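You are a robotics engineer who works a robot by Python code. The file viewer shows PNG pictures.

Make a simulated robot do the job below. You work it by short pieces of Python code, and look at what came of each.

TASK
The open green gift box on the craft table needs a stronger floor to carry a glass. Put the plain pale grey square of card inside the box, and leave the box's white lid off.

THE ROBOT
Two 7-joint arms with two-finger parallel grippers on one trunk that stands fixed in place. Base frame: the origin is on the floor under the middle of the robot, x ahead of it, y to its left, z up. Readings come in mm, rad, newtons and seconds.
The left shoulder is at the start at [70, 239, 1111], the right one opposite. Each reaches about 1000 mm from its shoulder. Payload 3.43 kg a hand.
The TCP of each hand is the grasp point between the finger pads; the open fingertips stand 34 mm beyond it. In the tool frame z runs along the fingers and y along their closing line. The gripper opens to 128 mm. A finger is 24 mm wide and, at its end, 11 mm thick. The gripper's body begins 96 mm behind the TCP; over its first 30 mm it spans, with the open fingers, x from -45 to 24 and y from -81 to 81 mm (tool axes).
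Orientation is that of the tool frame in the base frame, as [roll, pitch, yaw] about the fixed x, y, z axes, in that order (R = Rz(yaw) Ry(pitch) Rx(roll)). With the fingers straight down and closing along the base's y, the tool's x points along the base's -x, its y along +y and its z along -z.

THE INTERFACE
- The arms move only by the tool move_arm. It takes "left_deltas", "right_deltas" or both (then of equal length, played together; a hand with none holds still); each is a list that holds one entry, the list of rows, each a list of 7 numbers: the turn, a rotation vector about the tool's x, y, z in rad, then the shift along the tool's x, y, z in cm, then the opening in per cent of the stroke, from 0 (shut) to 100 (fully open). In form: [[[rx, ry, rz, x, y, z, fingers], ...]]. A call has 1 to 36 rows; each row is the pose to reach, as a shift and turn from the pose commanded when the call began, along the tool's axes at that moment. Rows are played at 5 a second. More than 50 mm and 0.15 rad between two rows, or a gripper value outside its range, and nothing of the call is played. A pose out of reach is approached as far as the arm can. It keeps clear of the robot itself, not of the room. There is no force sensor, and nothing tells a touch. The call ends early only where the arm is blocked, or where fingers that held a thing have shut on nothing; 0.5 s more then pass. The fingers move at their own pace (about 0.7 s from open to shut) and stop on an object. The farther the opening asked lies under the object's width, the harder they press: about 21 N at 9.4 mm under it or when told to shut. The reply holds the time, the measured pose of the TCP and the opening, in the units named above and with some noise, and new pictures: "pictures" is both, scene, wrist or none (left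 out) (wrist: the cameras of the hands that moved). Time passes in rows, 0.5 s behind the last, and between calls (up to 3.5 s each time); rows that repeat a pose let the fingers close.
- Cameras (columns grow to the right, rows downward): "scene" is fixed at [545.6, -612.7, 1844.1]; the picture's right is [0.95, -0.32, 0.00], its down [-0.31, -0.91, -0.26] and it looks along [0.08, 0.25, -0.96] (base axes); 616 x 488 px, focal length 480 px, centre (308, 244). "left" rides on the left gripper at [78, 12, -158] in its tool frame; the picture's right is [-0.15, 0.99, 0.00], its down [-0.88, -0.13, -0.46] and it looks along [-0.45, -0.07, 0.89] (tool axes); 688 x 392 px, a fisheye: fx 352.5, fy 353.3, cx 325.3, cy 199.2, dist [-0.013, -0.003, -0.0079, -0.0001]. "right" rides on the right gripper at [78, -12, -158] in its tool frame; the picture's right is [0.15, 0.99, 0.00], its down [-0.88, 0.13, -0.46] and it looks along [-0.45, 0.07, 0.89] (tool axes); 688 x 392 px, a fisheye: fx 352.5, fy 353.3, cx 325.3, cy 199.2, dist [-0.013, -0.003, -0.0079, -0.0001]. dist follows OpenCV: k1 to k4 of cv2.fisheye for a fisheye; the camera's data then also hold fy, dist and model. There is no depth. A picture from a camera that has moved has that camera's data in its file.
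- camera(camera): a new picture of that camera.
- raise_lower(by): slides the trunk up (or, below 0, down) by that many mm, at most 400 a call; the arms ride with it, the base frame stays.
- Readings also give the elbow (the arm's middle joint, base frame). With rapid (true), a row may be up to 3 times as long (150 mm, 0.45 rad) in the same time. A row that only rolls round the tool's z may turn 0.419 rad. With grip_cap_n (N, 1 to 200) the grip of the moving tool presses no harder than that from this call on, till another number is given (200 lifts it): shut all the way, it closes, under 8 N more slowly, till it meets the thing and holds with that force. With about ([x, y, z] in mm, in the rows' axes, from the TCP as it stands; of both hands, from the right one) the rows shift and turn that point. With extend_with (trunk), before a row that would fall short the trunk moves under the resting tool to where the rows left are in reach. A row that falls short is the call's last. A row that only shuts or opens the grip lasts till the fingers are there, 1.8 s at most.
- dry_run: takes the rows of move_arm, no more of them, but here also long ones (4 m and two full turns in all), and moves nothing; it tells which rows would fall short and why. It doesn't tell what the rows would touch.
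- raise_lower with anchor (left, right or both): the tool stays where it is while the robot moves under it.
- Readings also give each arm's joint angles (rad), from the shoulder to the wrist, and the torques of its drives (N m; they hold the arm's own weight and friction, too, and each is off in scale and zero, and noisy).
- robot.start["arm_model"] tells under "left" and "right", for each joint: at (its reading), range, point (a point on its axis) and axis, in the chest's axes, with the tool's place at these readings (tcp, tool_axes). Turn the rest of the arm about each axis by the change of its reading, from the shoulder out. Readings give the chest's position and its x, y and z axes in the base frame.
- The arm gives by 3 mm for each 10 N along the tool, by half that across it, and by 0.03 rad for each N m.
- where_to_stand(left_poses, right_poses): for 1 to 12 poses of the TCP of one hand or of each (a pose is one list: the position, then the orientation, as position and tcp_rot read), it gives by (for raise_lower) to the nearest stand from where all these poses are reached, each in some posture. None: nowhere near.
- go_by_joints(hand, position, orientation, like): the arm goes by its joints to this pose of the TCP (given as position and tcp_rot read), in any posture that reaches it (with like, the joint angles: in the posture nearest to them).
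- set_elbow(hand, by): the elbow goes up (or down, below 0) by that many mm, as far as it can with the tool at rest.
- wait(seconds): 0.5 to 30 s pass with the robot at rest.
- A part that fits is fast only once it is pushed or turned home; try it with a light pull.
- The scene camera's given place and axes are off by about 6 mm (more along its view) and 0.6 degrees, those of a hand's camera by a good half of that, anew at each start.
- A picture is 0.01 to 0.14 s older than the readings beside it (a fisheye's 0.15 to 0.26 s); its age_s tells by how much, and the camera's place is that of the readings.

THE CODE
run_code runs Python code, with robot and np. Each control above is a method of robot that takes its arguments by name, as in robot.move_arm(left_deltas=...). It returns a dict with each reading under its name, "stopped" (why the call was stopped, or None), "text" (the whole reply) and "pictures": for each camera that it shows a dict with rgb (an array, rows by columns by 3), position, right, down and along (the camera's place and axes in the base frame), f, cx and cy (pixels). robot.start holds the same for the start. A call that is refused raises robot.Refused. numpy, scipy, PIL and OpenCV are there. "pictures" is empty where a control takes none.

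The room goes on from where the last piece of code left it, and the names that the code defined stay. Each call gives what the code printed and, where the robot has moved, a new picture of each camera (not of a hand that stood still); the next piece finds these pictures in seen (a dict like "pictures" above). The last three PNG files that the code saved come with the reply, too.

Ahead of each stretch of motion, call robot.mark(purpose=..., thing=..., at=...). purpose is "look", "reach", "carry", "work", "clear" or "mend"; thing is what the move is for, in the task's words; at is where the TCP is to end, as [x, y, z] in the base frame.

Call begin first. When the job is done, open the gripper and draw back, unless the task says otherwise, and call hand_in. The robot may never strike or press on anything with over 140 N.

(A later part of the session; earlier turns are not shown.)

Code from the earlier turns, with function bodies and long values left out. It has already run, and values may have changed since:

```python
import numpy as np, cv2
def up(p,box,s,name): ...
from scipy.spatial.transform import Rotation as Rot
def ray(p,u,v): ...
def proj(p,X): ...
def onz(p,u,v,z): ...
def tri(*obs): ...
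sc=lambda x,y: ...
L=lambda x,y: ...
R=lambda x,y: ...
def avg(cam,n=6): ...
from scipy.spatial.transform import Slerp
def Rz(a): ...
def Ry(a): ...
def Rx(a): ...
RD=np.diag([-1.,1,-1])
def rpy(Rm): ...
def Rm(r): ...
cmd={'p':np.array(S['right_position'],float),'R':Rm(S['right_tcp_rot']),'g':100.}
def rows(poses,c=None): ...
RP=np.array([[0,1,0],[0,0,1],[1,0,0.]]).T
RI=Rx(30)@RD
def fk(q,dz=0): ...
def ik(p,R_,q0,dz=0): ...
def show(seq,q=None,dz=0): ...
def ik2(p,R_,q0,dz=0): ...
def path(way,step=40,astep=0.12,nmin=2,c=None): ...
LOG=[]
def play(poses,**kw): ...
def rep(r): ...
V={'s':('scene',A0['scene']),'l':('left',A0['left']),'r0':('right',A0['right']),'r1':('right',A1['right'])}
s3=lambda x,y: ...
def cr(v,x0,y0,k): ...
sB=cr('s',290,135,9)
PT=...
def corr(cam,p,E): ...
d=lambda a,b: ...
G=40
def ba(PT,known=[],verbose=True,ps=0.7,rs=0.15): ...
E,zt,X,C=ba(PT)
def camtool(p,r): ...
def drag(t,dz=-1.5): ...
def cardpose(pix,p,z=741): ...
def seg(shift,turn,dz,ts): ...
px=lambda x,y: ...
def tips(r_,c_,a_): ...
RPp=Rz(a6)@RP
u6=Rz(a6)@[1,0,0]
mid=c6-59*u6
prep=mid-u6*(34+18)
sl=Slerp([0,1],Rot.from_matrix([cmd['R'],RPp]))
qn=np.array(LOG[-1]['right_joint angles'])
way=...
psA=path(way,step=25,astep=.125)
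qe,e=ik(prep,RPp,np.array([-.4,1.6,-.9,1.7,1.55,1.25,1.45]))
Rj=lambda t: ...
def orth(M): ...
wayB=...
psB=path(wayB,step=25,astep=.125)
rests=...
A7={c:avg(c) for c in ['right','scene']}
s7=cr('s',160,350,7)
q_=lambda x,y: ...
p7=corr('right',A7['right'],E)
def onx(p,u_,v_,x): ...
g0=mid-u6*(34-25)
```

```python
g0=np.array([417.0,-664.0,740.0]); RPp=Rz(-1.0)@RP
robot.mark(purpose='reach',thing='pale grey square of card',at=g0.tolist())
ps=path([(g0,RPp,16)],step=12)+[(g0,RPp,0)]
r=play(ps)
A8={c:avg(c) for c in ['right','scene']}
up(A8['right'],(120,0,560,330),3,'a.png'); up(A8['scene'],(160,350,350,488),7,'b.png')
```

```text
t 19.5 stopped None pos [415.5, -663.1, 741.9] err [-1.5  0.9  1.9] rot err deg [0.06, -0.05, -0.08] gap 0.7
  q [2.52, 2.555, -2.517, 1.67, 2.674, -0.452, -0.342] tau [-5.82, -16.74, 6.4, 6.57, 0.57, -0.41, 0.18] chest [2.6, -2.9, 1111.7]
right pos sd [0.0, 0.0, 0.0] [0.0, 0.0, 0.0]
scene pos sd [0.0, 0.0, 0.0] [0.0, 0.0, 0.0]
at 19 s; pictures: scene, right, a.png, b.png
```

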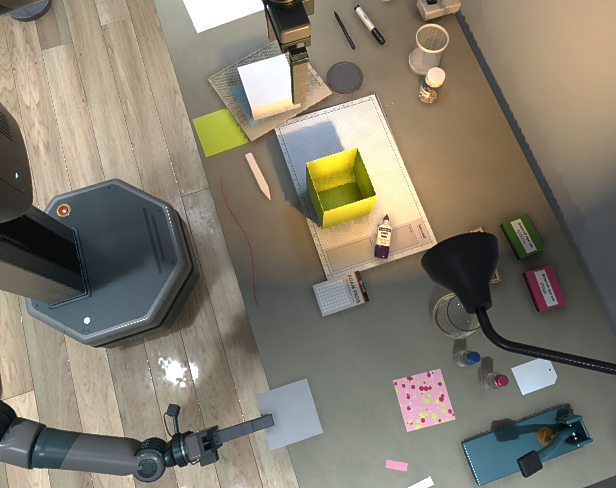

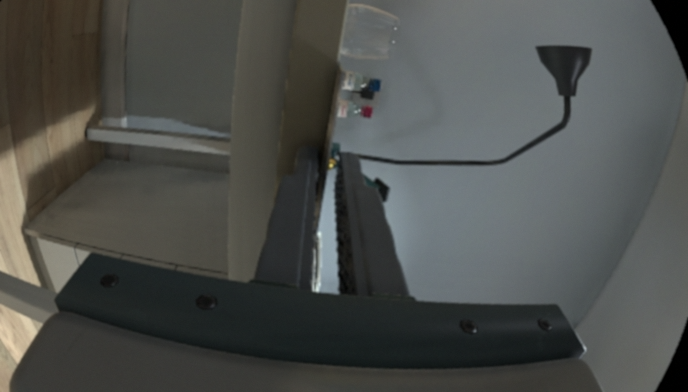

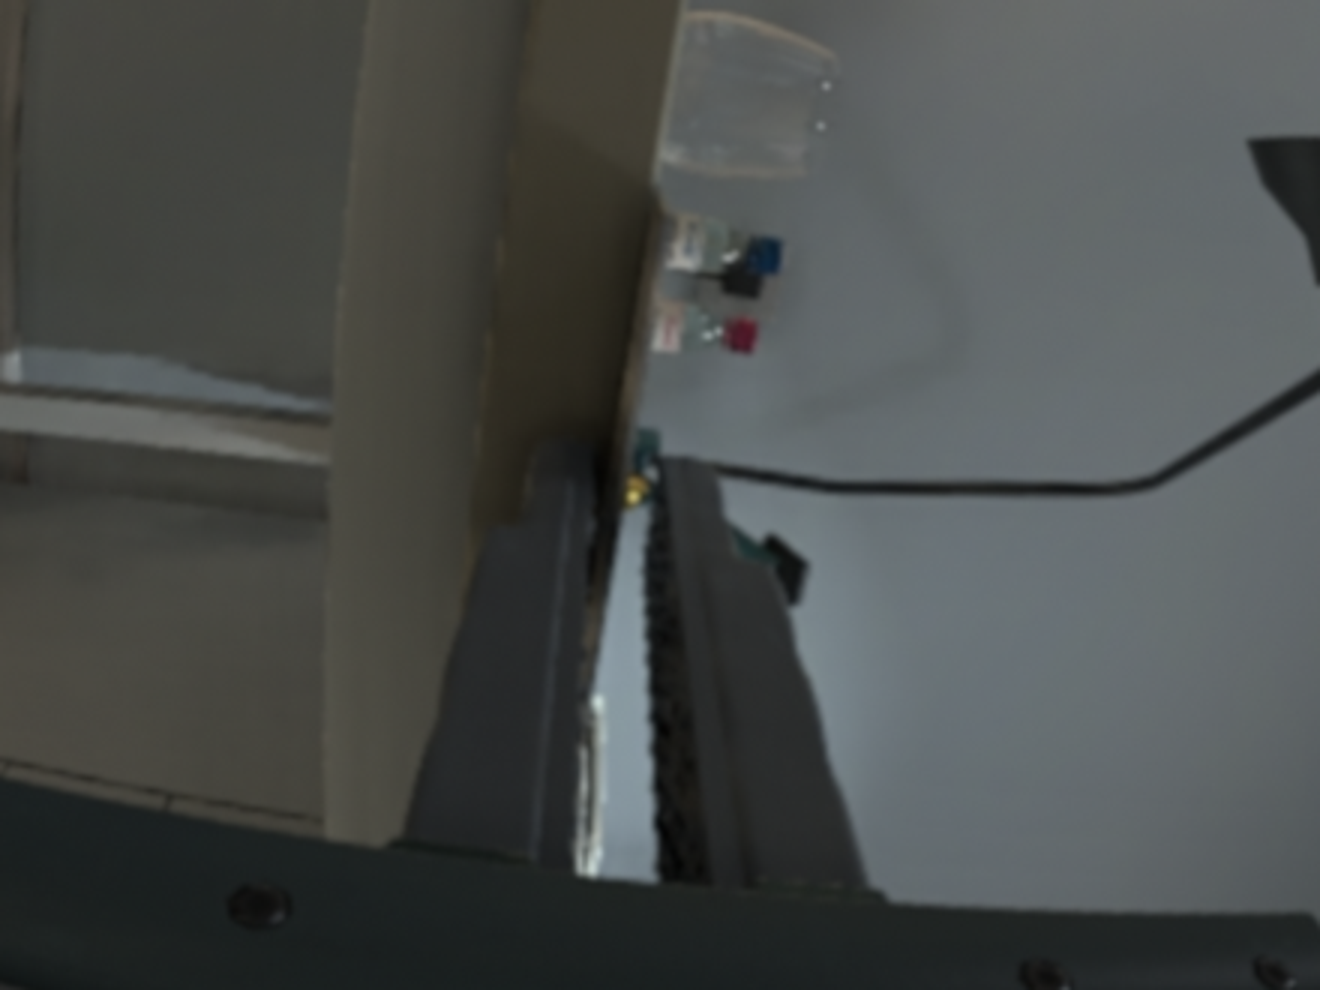

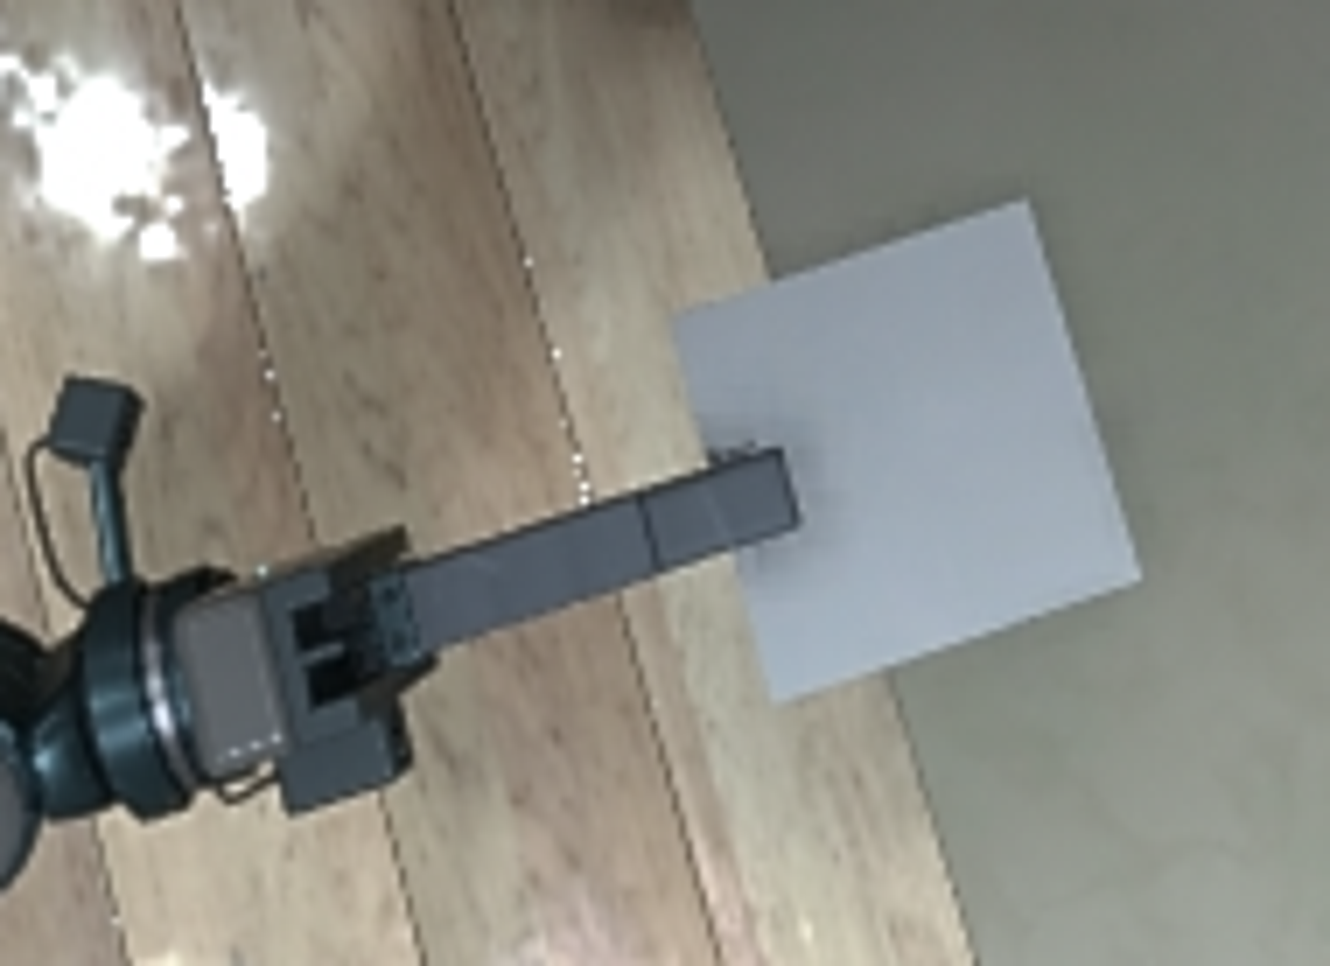

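```python
p7=corr('right',A7['right'],E)
print('lamp rim centre',tri((p7,553,48),(C['s'],*s3(928,745)[1:])),'neck',tri((p7,557,94),(C['s'],*s3(988,925)[1:])))
CL=129.3
BX,BY=749.5,-231.5
def ins(y,z,tilt,roll,x=None,g=0):
    R_=Rx(tilt)@RD@Rz(roll); return (np.array([BX if x is None else x,y,z])-R_[:,2]*CL,R_,g)
ent=ins(-212,897,22,20); print(ent[0],ent[1].round(2).tolist())
sl=Slerp([0,1],Rot.from_matrix([cmd['R'],ent[1]])); S_=lambda t:sl(t).as_matrix()
way=[(g0+[0,0,35],RPp,0),((455,-600,880),S_(.25),0),((570,-440,1000),S_(.62),0),((700,-300,1035),S_(.92),0),ent]
psC=path(way,step=36,astep=.11); print(len(psC))
for p,R_,g in psC:
    K=np.array([p+R_@[x,0,z] for x in (-59,59) for z in (11,CL)])
    H=np.array([p+R_@[x,y,z] for x in (-45,24) for y in (-81,0,81) for z in (-96,-126)]+[p+R_@[95,-12,-165],p+R_@[0,0,-236]])
    AL=np.r_[K,H]
    LF=np.array([[683,-170,z] for z in range(1099,1300,20)])
    print(p,'low',AL[np.argmin(AL[:,2])],'lamp',round(np.linalg.norm(AL-[825,-510,1135],axis=1).min()-70),'left',round(np.linalg.norm(AL[:,None]-LF[None],axis=2).min()))
print(robot.dry_run(right_deltas=[rows(psC+[ins(-205,800,26,20),ins(-174,754,30,0)])])['text'])
show(psC[::3]+[ent,ins(-205,800,26,20),ins(-174,754,30,0)],LOG[-1]['right_joint angles'])
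```

```text
lamp rim centre (array([ 821.1, -506.1, 1156.6]), [array([ 0.6, -1.4]), array([1.1, 1.9])]) neck (array([ 803.4, -594.8, 1180.1]), [array([-0.,  0.]), array([-0., -0.])])
[ 749.5 -260.4 1016.9] [[-0.94, 0.34, 0.0], [0.32, 0.87, 0.37], [0.13, 0.35, -0.93]]
20
[ 417.  -664.   758.4] low [ 320.2 -707.3  677.4] lamp 408 left 571
[ 418.  -662.3  790.2] low [ 318.8 -641.8  712.2] lamp 387 left 551
[ 424.6 -650.8  818.3] low [ 319.1 -640.6  746.7] lamp 370 left 525
[ 435.5 -632.2  844. ] low [ 324.9 -632.5  779.7] lamp 353 left 495
[ 448.1 -611.1  867.6] low [ 333.8 -622.   811.3] lamp 331 left 465
[ 460.5 -591.4  889.7] low [ 558.9 -501.5  840.3] lamp 305 left 438
[ 474.7 -569.8  911.6] low [ 563.6 -475.7  853. ] lamp 280 left 410
[ 490.9 -546.   933.1] low [ 569.5 -448.7  865.7] lamp 256 left 381
[ 508.8 -520.7  953.4] low [ 576.2 -421.2  877.7] lamp 235 left 351
[ 527.8 -494.6  971.7] low [ 583.6 -393.8  888.4] lamp 218 left 323
[ 547.6 -468.4  987.1] low [ 591.2 -367.5  897. ] lamp 205 left 297
[ 567.8 -442.8  998.9] low [ 598.8 -342.8  902.8] lamp 177 left 275
[ 588.7 -417.4 1008.2] low [ 607.3 -319.4  907.1] lamp 154 left 255
[ 611.1 -391.3 1017.1] low [ 617.2 -296.1  911.7] lamp 138 left 220
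[ 634.7 -365.1 1024.8] low [ 628.3 -273.7  916.2] lamp 131 left 182
[ 659.2 -339.3 1030.8] low [ 640.4 -252.6  919.8] lamp 113 left 144
[ 684.2 -314.7 1034.3] low [ 759.4 -284.7  917.5] lamp 97 left 112
[ 709.5 -291.7 1034. ] low [ 776.2 -261.4  912.2] lamp 75 left 89
[ 736.  -270.6 1023.8] low [ 795.2 -240.5  898.1] lamp 66 left 83
[ 749.5 -260.4 1016.9] low [ 804.9 -230.7  889.4] lamp 67 left 86
every row is in reach
[ 417.  -664.   758.4] [2.5, 2.52, -2.51, 1.69, 2.68, -0.42, -0.31] 0.0 [-111.4 -502.8  823.1]
[ 435.5 -632.2  844. ] [2.15, 2.21, -2.38, 1.9, 2.7, -0.28, -0.12] 0.0 [-116.  -596.7  960.4]
[ 474.7 -569.8  911.6] [1.49, 1.92, -1.83, 2.03, 2.58, -0.22, 0.21] 0.0 [ -50.  -652.  1111.9]
[ 527.8 -494.6  971.7] [0.95, 1.76, -1.06, 2.05, 1.99, -0.52, 0.95] 0.0 [  35.5 -665.2 1154.3]
[ 588.7 -417.4 1008.2] [1.15, 1.37, -0.88, 1.91, 1.77, -1.15, 1.17] 0.0 [ 176.2 -654.3 1085.8]
[ 659.2 -339.3 1030.8] [1.4, 0.98, -0.97, 1.6, 1.73, -1.55, 1.14] 0.0 [ 327.8 -580.9 1085.3]
[ 736.  -270.6 1023.8] [1.54, 0.63, -1.09, 1.13, 1.68, -1.76, 0.92] 0.0 [ 432.8 -467.1 1115.2]
[ 749.5 -260.4 1016.9] [1.56, 0.57, -1.11, 1.02, 1.67, -1.78, 0.86] 0.0 [ 446.4 -443.8 1119.7]
[ 749.5 -261.7  916.2] [1.38, 0.61, -1.09, 1.07, 1.67, -1.63, 0.8] 0.0 [ 433.  -460.7 1057.4]
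[ 749.5 -238.6  866. ] [1.29, 0.59, -1.07, 1.08, 1.68, -1.54, 0.43] 0.0 [ 429.5 -455.1 1022.5]
at 19 s; pictures: scene
```

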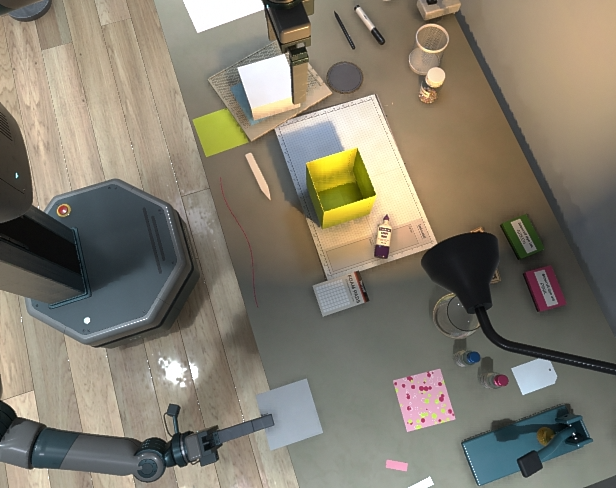

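```python
robot.mark(purpose='carry',thing='pale grey square of card',at=ent[0].tolist())
r=play(psC)
r=robot.wait(seconds=0.5); rep(r); LOG.append(r)
A9={c:avg(c) for c in ['right','scene','left']}
up(A9['right'],(150,0,550,330),3,'a.png'); up(A9['scene'],(280,110,410,260),7,'b.png'); up(A9['left'],(100,60,310,240),6,'c.png')
```

```text
t 24.2 stopped None pos [746.9, -260.7, 1019.5] err [-2.6 -0.3  2.6] rot err deg [0.01, -0.09, 0.04] gap 0.7
  q [1.686, 0.623, -1.4, 1.08, 1.88, -1.637, 0.862] tau [26.8, -1.39, 6.99, 0.3, 0.38, 0.24, 0.13] chest [5.3, -1.6, 1110.5]
t 24.7 stopped None pos [747.1, -260.6, 1019.4] err [-2.4 -0.2  2.5] rot err deg [-0.01, -0.15, 0.04] gap 0.7
  q [1.686, 0.625, -1.398, 1.082, 1.88, -1.637, 0.864] tau [26.61, -1.74, 7.51, 0.74, 0.53, 0.17, 0.05] chest [5.5, -1.6, 1110.5]
right pos sd [0.0, 0.0, 0.0] [0.0, 0.0, 0.0]
scene pos sd [0.0, 0.0, 0.0] [0.0, 0.0, 0.0]
left pos sd [0.0, 0.0, 0.0] [0.0, 0.0, 0.0]
at 25 s; pictures: scene, right, a.png, b.png, c.png
```

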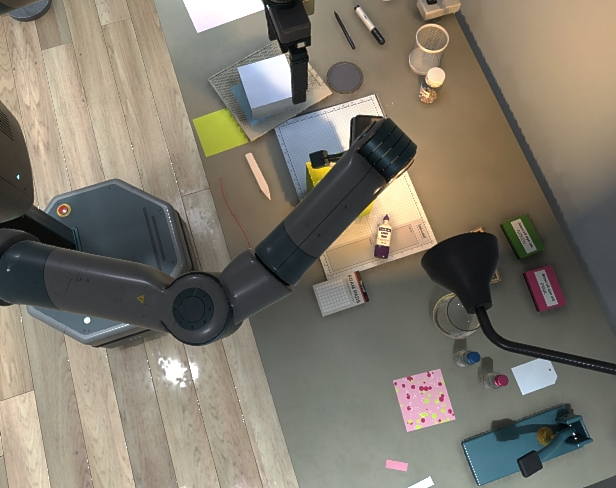

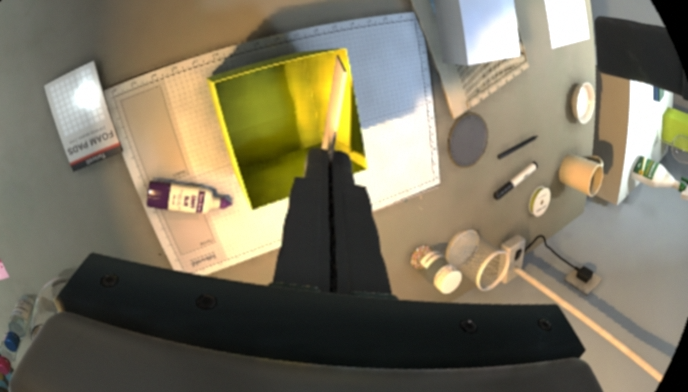

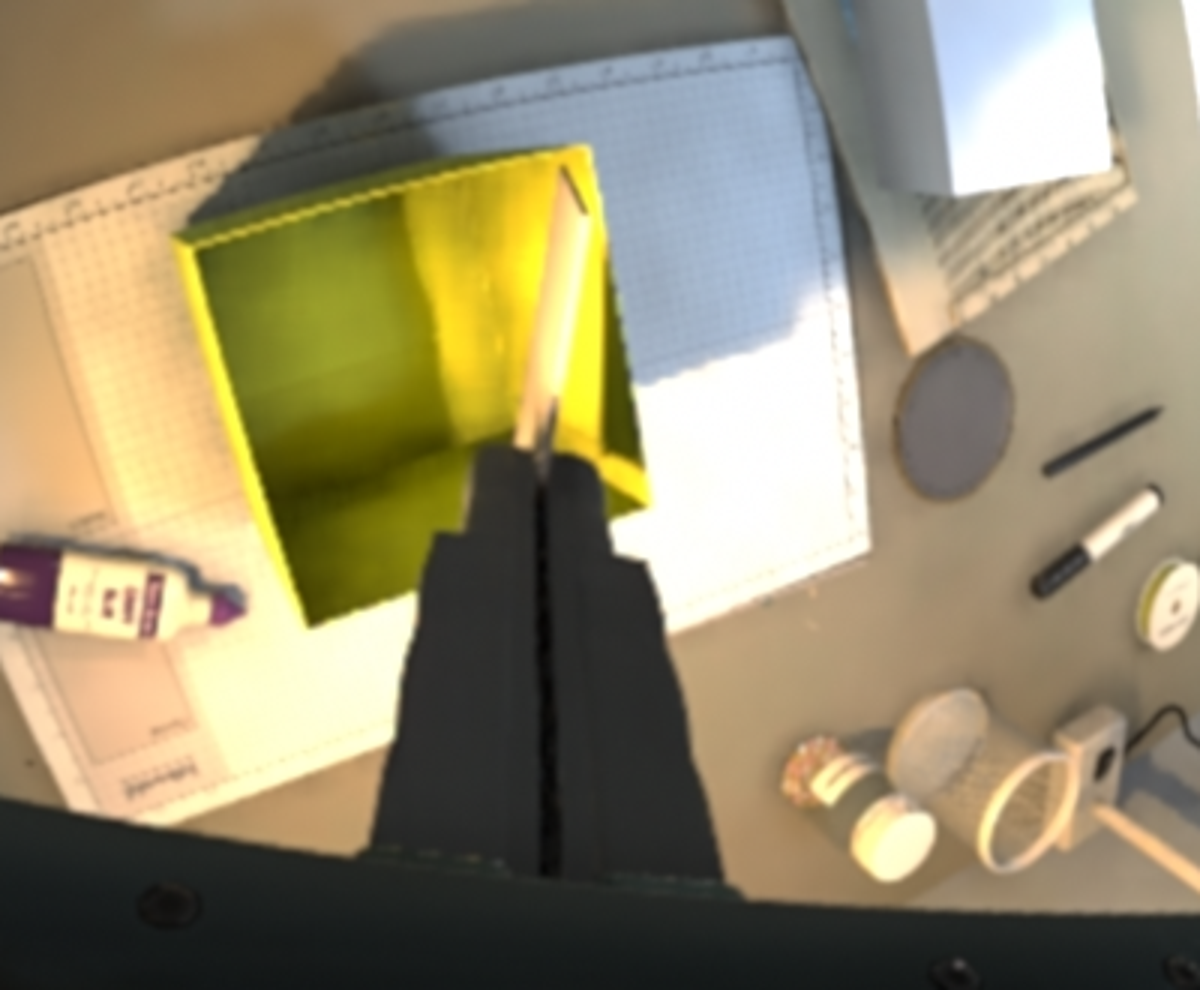

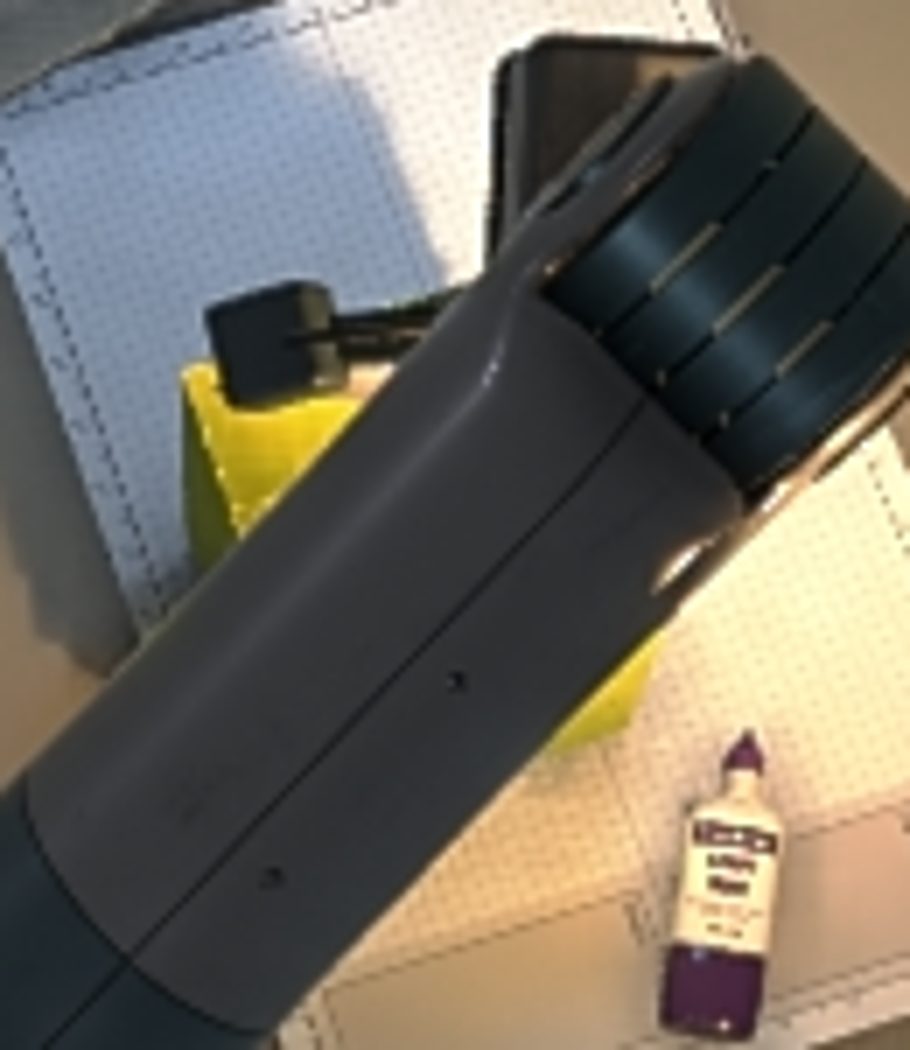

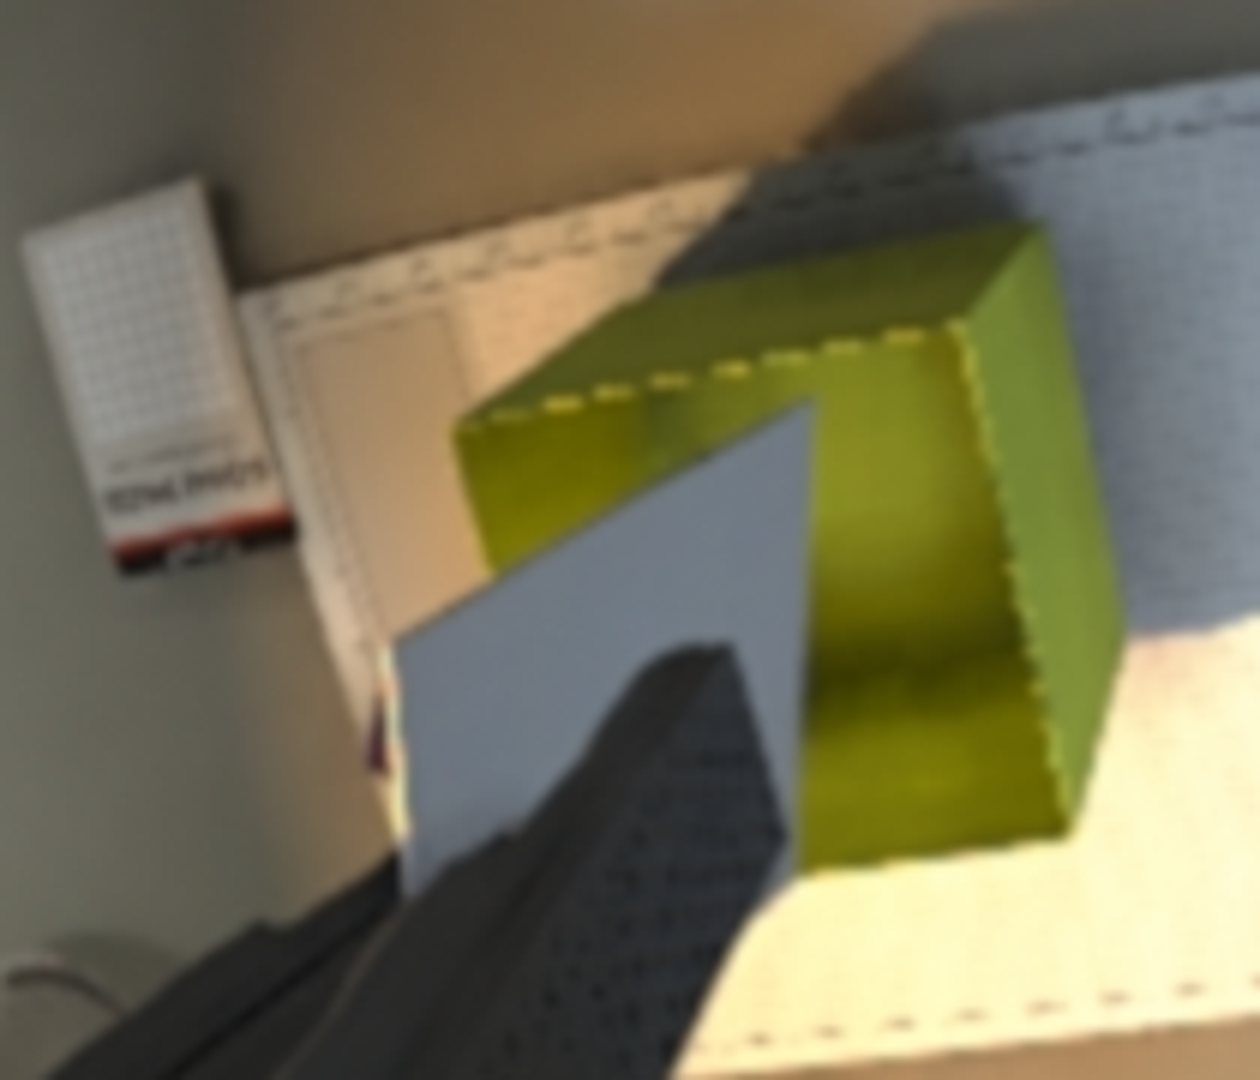

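```python
V['r9']=('right',A9['right']); V['l9']=('left',A9['left'])
r9=cr('r9',150,0,3); l9=cr('l9',100,60,6)
PT['bNL'][1].extend([r9(591,146),l9(963,322)]); PT['bNR'][1].extend([r9(192,247),l9(455,426)]); PT['bFL'][1].extend([r9(653,505),l9(1074,838)])
PT['bFR']=(0,[sB(776,533),r9(310,629)]); PT['bNRb'][1].append(r9(171,235)); PT['bFRb']=(0,[sB(720,706)]); PT.pop('bFRb')
PT['matfar'][1].append(r9(872,549))
rr=LOG[-1]; Rn=Rm(rr['right_tcp_rot']); pn=np.array(rr['right_position'])
kb=pn+Rn@[59,0,CL]; kt=pn+Rn@[59,0,CL-118]
print(kb,kt)
cl9=corr('left',A9['left'],E); cr9=corr('right',A9['right'],E)
print(tri((cl9,*l9(815,395)[1:]),(cr9,*r9(588,211)[1:])),tri((cl9,*l9(397,642)[1:]),(cr9,*r9(563,167)[1:])))
known=[(kb,l9(815,395),.6),(kt,l9(397,642),.8),(kb,r9(588,211),.7),(kt,r9(563,167),1.2)]
E2,zt2,X2,C2=ba(PT,known,verbose=False)
for n in ['bNL','bNR','bFL','bFR','bNRb','matfar']: print(n,X2[n],[(proj(C2[v_],X2[n])-(a,b)).round(1).tolist() for v_,a,b in PT[n][1]])
for X_,(v_,a,b),s_ in known: print(proj(C2[v_],X_)-(a,b))
for z in (745,750,755): print(z,(proj(C2['l9'],[*X2['bNL'][:2],z])-(100,60)+.5)*6-.5,(proj(C2['s'],[*X2['bNR'][:2],z])-(290,135)+.5)*9-.5,(proj(C2['s'],[*X2['bFR'][:2],z])-(290,135)+.5)*9-.5)
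```

```text
[ 691.9 -193.5  906.9] [ 691.6 -237.7 1016.3]
(array([ 696.8, -192.7,  910. ]), [array([1.7, 5.7]), array([-3.3, -8.1])]) (array([ 686.9, -238.9, 1014. ]), [array([-1.9, -4.4]), array([4.4, 8.4])])
zt 742.3087590869992 +- 1.6689472498196873 cost 172.7496458203703 E/sig [[ 0.8 -1.2 -0.1  0.9 -0.4 -0.5]
 [ 0.2  0.5 -1.7 -0.1 -1.3 -0.2]
 [ 0.1  0.5  0.9 -0.1 -0.5 -0.7]] N [[ 0.  -0.  -0.  -0.  -0.   0. ]
 [ 0.3 -0.  -0.3  0.1 -0.4 -0.2]
 [ 0.1  0.2  0.5 -0.   0.2 -0.6]
 [-0.2 -0.3 -1.1  0.9  0.7 -0.5]
 [-0.   0.1  1.2 -0.8 -0.2  0.1]
 [ 0.2  0.2 -0.3 -0.1 -1.   0.6]
 [-0.2  0.2  0.  -0.2 -0.3  0.1]]
bNL [ 689.5 -170.   872.4] [[0.3, -0.8], [0.1, 0.1], [-0.4, -0.5], [0.1, 0.3]]
bNR [ 689.4 -290.8  870.6] [[0.1, 0.2], [0.1, 0.0], [0.1, 0.0], [-0.2, -0.1]]
bFL [ 809.9 -170.7  871.8] [[0.1, -0.3], [-0.0, -0.0], [-0.0, 0.1], [-0.1, -0.3]]
bFR [ 807.5 -290.9  877.7] [[-0.3, 0.5], [0.2, 0.1]]
bNRb [ 689.2 -291.4  754.4] [[0.0, -0.2], [-0.9, 0.1], [0.3, -0.3]]
matfar [939.5  14.8 745.1] [[-1.4, 0.2], [0.3, -0.1], [-0.1, 0.8]]
[0.7 0.4]
[-0.7 -0.1]
[ -7.  -14.9]
[ 9.6 16. ]
745 [1050.1  214.7] [292.2 851.5] [707.6 719.7]
750 [1047.4  218. ] [292.7 845.9] [709.8 713.5]
755 [1044.6  221.5] [293.2 840.2] [712.  707.3]
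at 25 s; pictures: none, as the robot has not moved
```

```python
known=[(kb,l9(815,395),.6),(kt,l9(397,642),.8),(kt,r9(588,211),1.2),(kb,r9(563,167),.7)]
print(tri((cl9,*l9(815,395)[1:]),(cr9,*r9(563,167)[1:])),tri((cl9,*l9(397,642)[1:]),(cr9,*r9(588,211)[1:])))
E2,zt2,X2,C2=ba(PT,known,verbose=False)
for n in ['bNL','bNR','bFL','bFR','bNRb','matfar']: print(n,X2[n],[(proj(C2[v_],X2[n])-(a,b)).round(1).tolist() for v_,a,b in PT[n][1]])
for X_,(v_,a,b),s_ in known: print(proj(C2[v_],X_)-(a,b))
for v_ in ['s','r9','l9']: print(v_,[onz(C2[v_],*[o for o in PT[n][1] if o[0]==v_][0][1:],872) for n in ['bNL','bNR','bFR','bFL'] if any(o[0]==v_ for o in PT[n][1])])
# where is the card's lower edge seen, vs. predicted
print([((proj(C2['l9'],pn+Rn@[x,0,CL])-(100,60)+.5)*6-.5) for x in (59,0,-59)])
up(A9['right'],(200,35,380,220),6,'a.png')
```

```text
(array([ 690.8, -194.3,  906.2]), [array([0.1, 0.2]), array([-0.2, -0.3])]) (array([ 690.7, -237.8, 1015. ]), [array([-0.2, -0.5]), array([0.5, 1. ])])
zt 742.0598660934967 +- 1.4943543778809443 cost 62.89154572509652 E/sig [[ 0.6 -1.  -0.2  1.1 -0.3 -0.5]
 [ 0.3  0.5 -2.  -0.4 -1.   0.1]
 [ 0.1  0.3  0.9 -0.3 -0.1 -0.4]] N [[ 0.   0.  -0.  -0.  -0.  -0. ]
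 [ 0.3  0.1 -0.4  0.  -0.3 -0.1]
 [ 0.1  0.2  0.4  0.  -0.  -0.9]
 [-0.1 -0.3 -1.   1.   0.6 -0.4]
 [ 0.1  0.1  1.2 -0.7 -0.2  0.1]
 [-0.   0.1 -0.3 -0.5 -0.4  0.9]
 [-0.2  0.1  0.  -0.3 -0.3  0.2]]
bNL [ 689.9 -169.3  873.3] [[0.3, -0.8], [0.1, 0.1], [-0.5, -0.6], [0.1, 0.4]]
bNR [ 689.6 -289.9  871.5] [[0.1, 0.1], [0.1, 0.0], [0.1, -0.0], [-0.1, -0.1]]
bFL [ 810.3 -170.1  872.8] [[0.1, -0.2], [-0.0, -0.0], [0.0, 0.1], [-0.0, -0.3]]
bFR [ 808.  -290.1  877.6] [[-0.3, 0.5], [0.2, 0.1]]
bNRb [ 689.9 -290.1  753.9] [[0.1, -0.3], [-0.8, 0.0], [0.2, -0.2]]
matfar [940.2  15.7 746.8] [[-1.3, 0.1], [0.2, -0.0], [-0.2, 0.7]]
[0.4 0.2]
[-0.7 -0.3]
[0.2 1.4]
[ 0.1 -0.5]
s [array([ 688.8, -170.4,  872. ]), array([ 689.5, -289.8,  872. ]), array([ 810.5, -287.3,  872. ]), array([ 810. , -170.2,  872. ])]
r9 [array([ 690.6, -168.4,  872. ]), array([ 689.6, -290. ,  872. ]), array([ 810.4, -289.9,  872. ]), array([ 810.5, -169.7,  872. ])]
l9 [array([ 689.6, -169.6,  872. ]), array([ 689.7, -289.5,  872. ]), array([ 811.1, -170.3,  872. ])]
[array([817.3, 396.1]), array([803.5, 655.1]), array([796.1, 881.9])]
at 25 s; pictures: a.png
```

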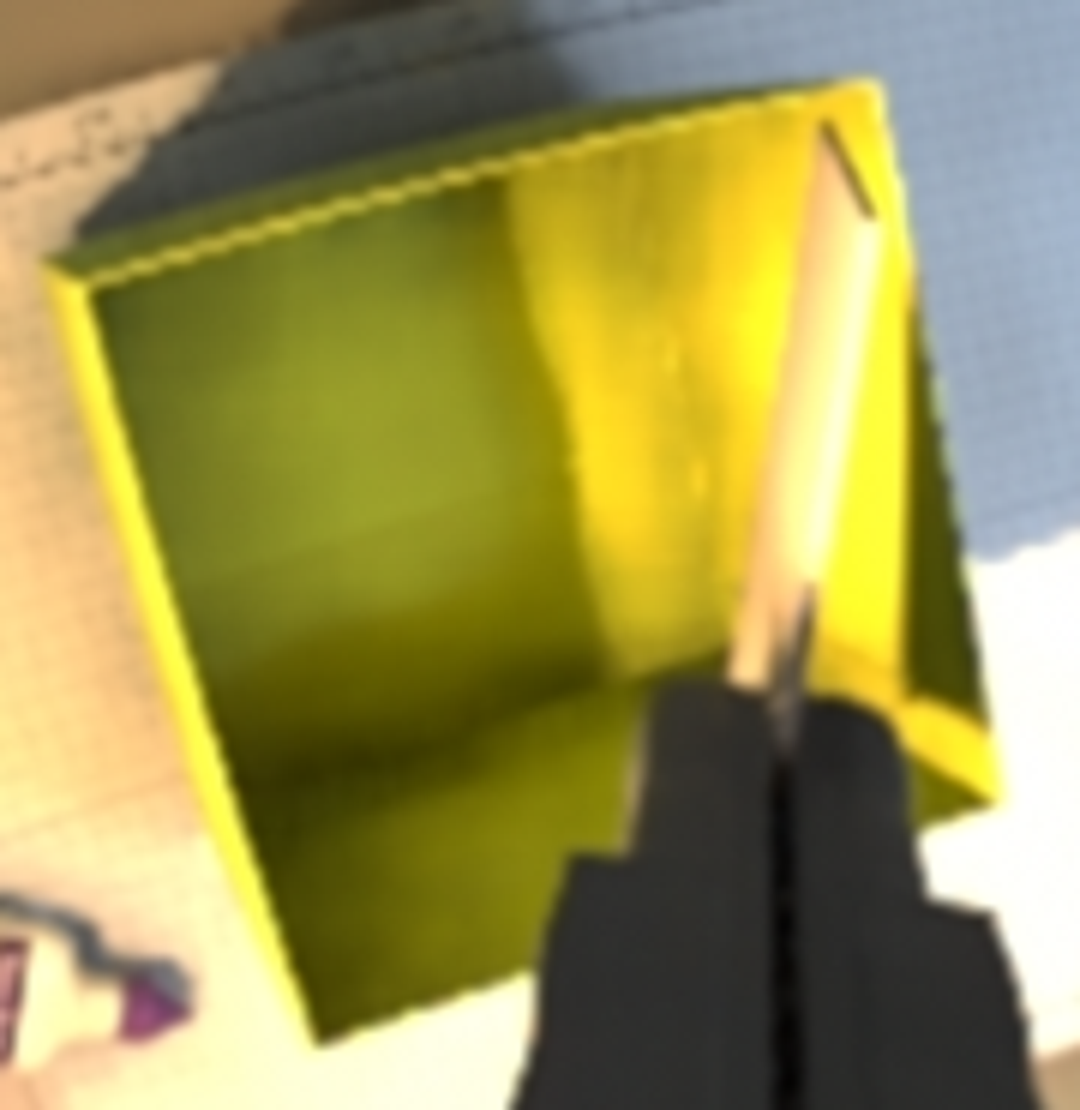

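```python
XC=752.5
way=[ins(-211,884,22,20,XC),ins(-205,830,25,20,XC),ins(-194,785,28,13,XC)]
ps=path(way,step=13,astep=.05); print(len(ps))
print(robot.dry_run(right_deltas=[rows(ps+[ins(-171,752,31,0,XC)])])['text'])
robot.mark(purpose='carry',thing='pale grey square of card',at=ins(-171,752,31,0,XC)[0].tolist())
r=play(ps)
A10={c:avg(c) for c in ['right','left']}
up(A10['right'],(130,0,530,330),3,'a.png'); up(A10['left'],(100,60,310,240),6,'c.png')
def corners(r_):
    R_=Rm(r_['right_tcp_rot']); return np.array([np.array(r_['right_position'])+R_@[x,0,z] for z in (CL,CL-118) for x in (59,-59)])
print(corners(r))
```

```text
11
every row is in reach
t 27.3 stopped None pos [750.0, -254.4, 901.4] err [-2.5  0.3  2.2] rot err deg [-0.09, -0.03, -0.13] gap 0.7
  q [1.485, 0.66, -1.375, 1.114, 1.883, -1.452, 0.663] tau [26.95, -0.24, 7.63, 0.89, 0.46, 0.33, 0.09] chest [5.5, -1.6, 1110.1]
right pos sd [0.0, 0.0, 0.0] [0.0, 0.0, 0.0]
left pos sd [0.0, 0.0, 0.0] [0.0, 0.0, 0.0]
[[ 692.7 -182.   793.3]
 [ 807.7 -205.7  781. ]
 [ 692.6 -237.2  897.6]
 [ 807.5 -261.   885.2]]
at 27 s; pictures: scene, right, a.png, c.png
```

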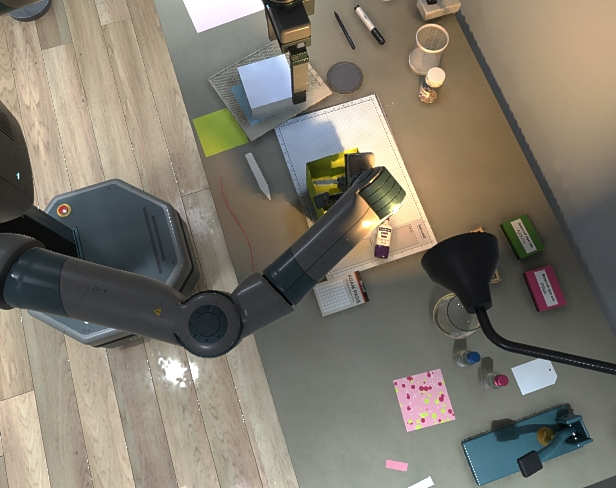

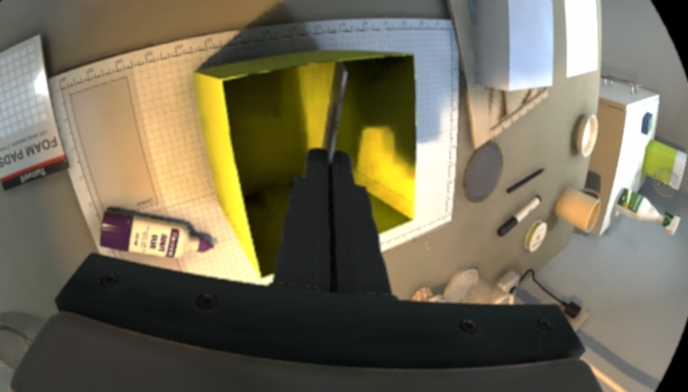

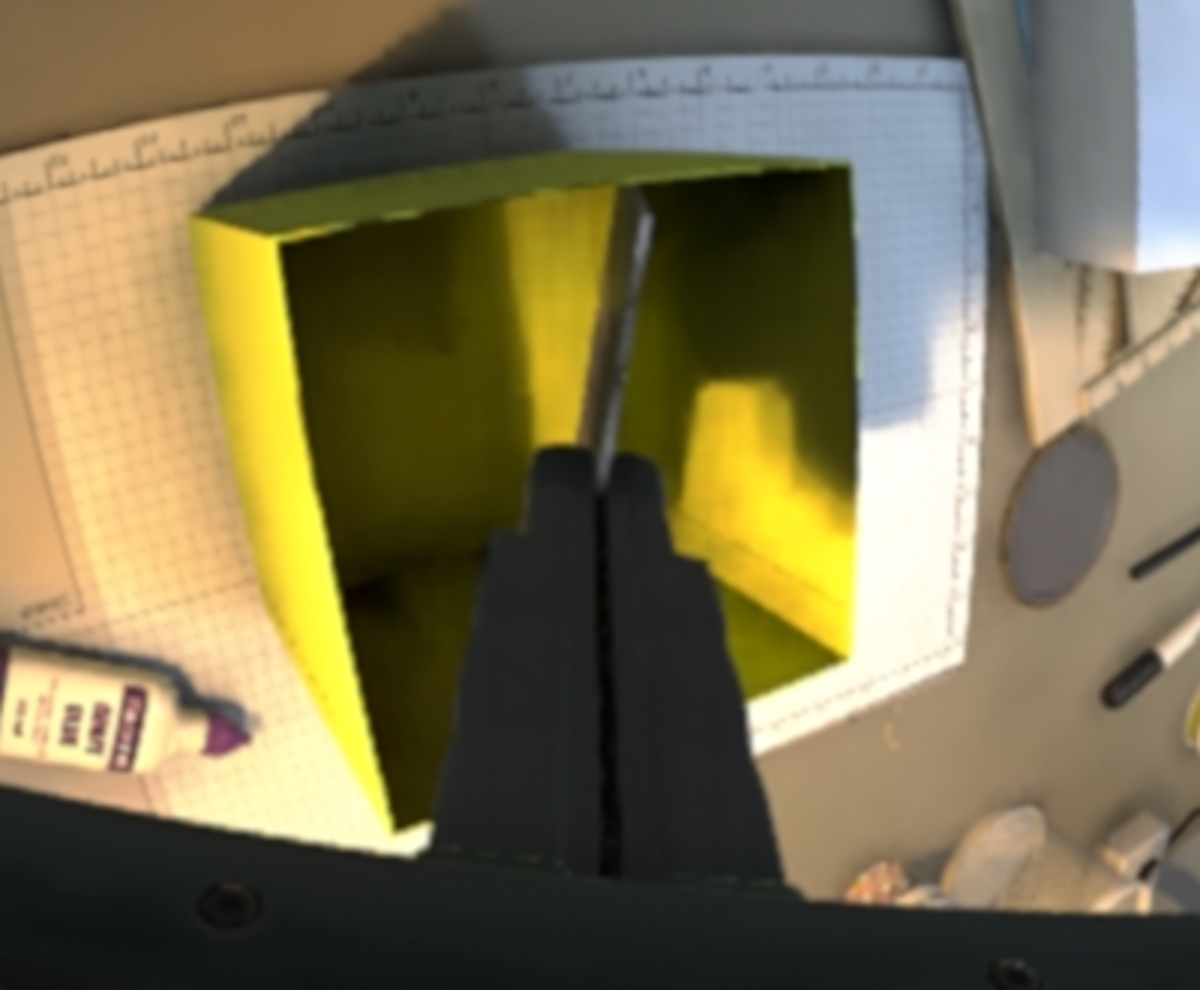

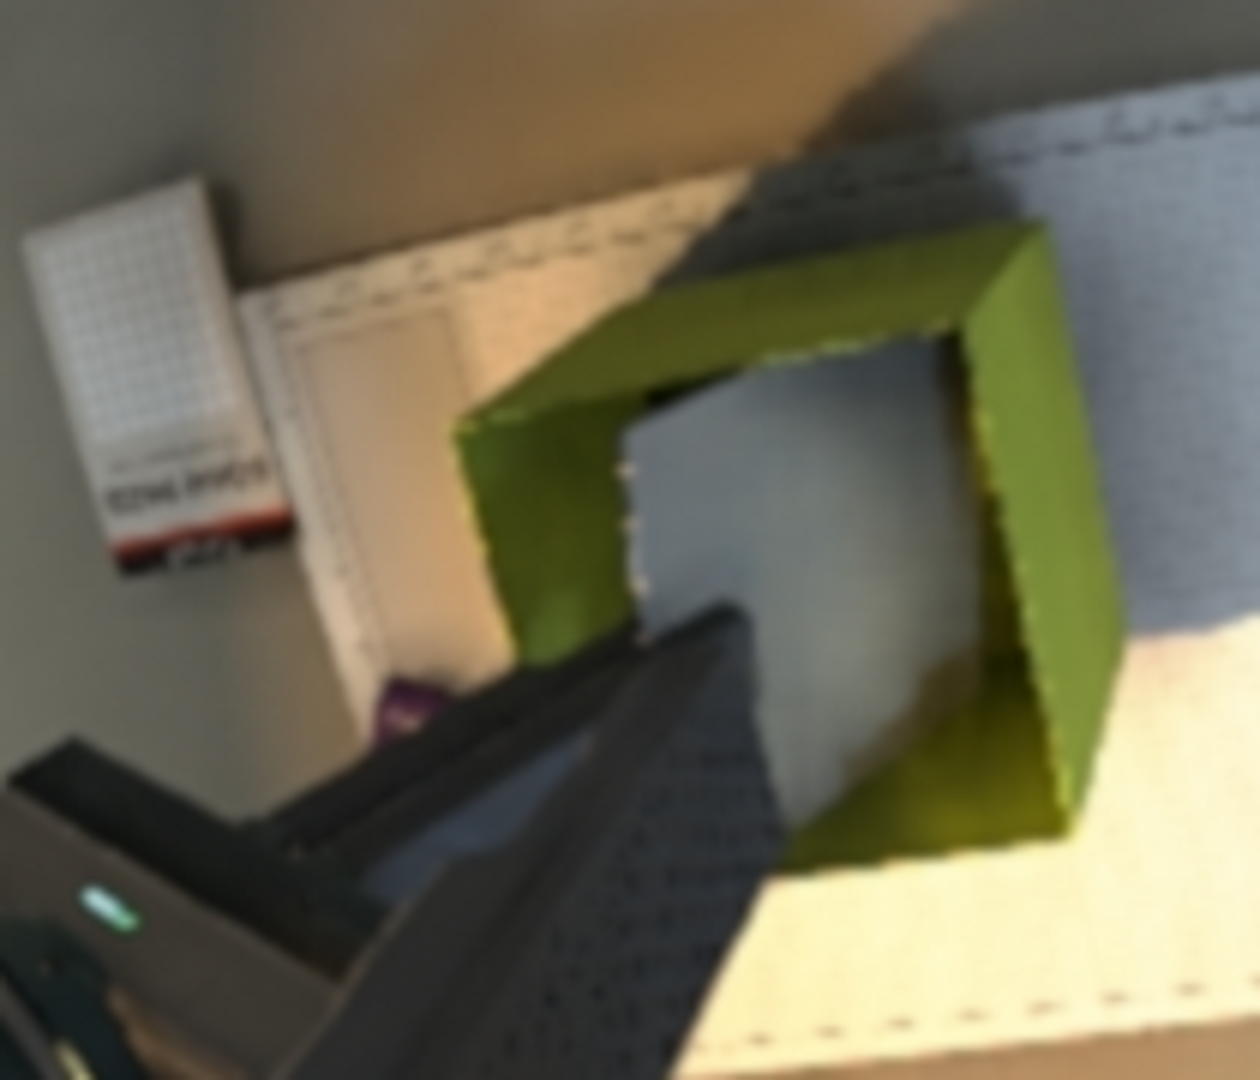

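```python
fin=ins(-171.3,751.8,33,0,XC+.1)
ps=path([ins(-181,766,31,3,XC+.1),fin],step=7,astep=.04); print(len(ps))
robot.mark(purpose='carry',thing='pale grey square of card',at=fin[0].tolist())
r=play(ps)
A11={c:avg(c) for c in ['right','left']}
up(A11['right'],(130,0,530,330),3,'a.png'); up(A11['left'],(100,60,310,240),6,'c.png')
print(corners(r))
```

```text
9
t 29.7 stopped None pos [751.2, -240.1, 862.5] err [-1.4  1.6  2.3] rot err deg [-0.14, 0.0, -0.03] gap 0.7
  q [1.386, 0.653, -1.316, 1.098, 1.899, -1.391, 0.386] tau [27.06, 1.29, 7.67, 1.85, 0.75, 0.17, 0.02] chest [5.4, -1.6, 1110.1]
right pos sd [0.0, 0.0, 0.0] [0.0, 0.0, 0.0]
left pos sd [0.0, 0.0, 0.0] [0.0, 0.0, 0.0]
[[ 692.2 -169.9  753.9]
 [ 810.2 -170.   753.9]
 [ 692.2 -233.9  853. ]
 [ 810.2 -234.   853. ]]
at 30 s; pictures: scene, right, a.png, c.png
```

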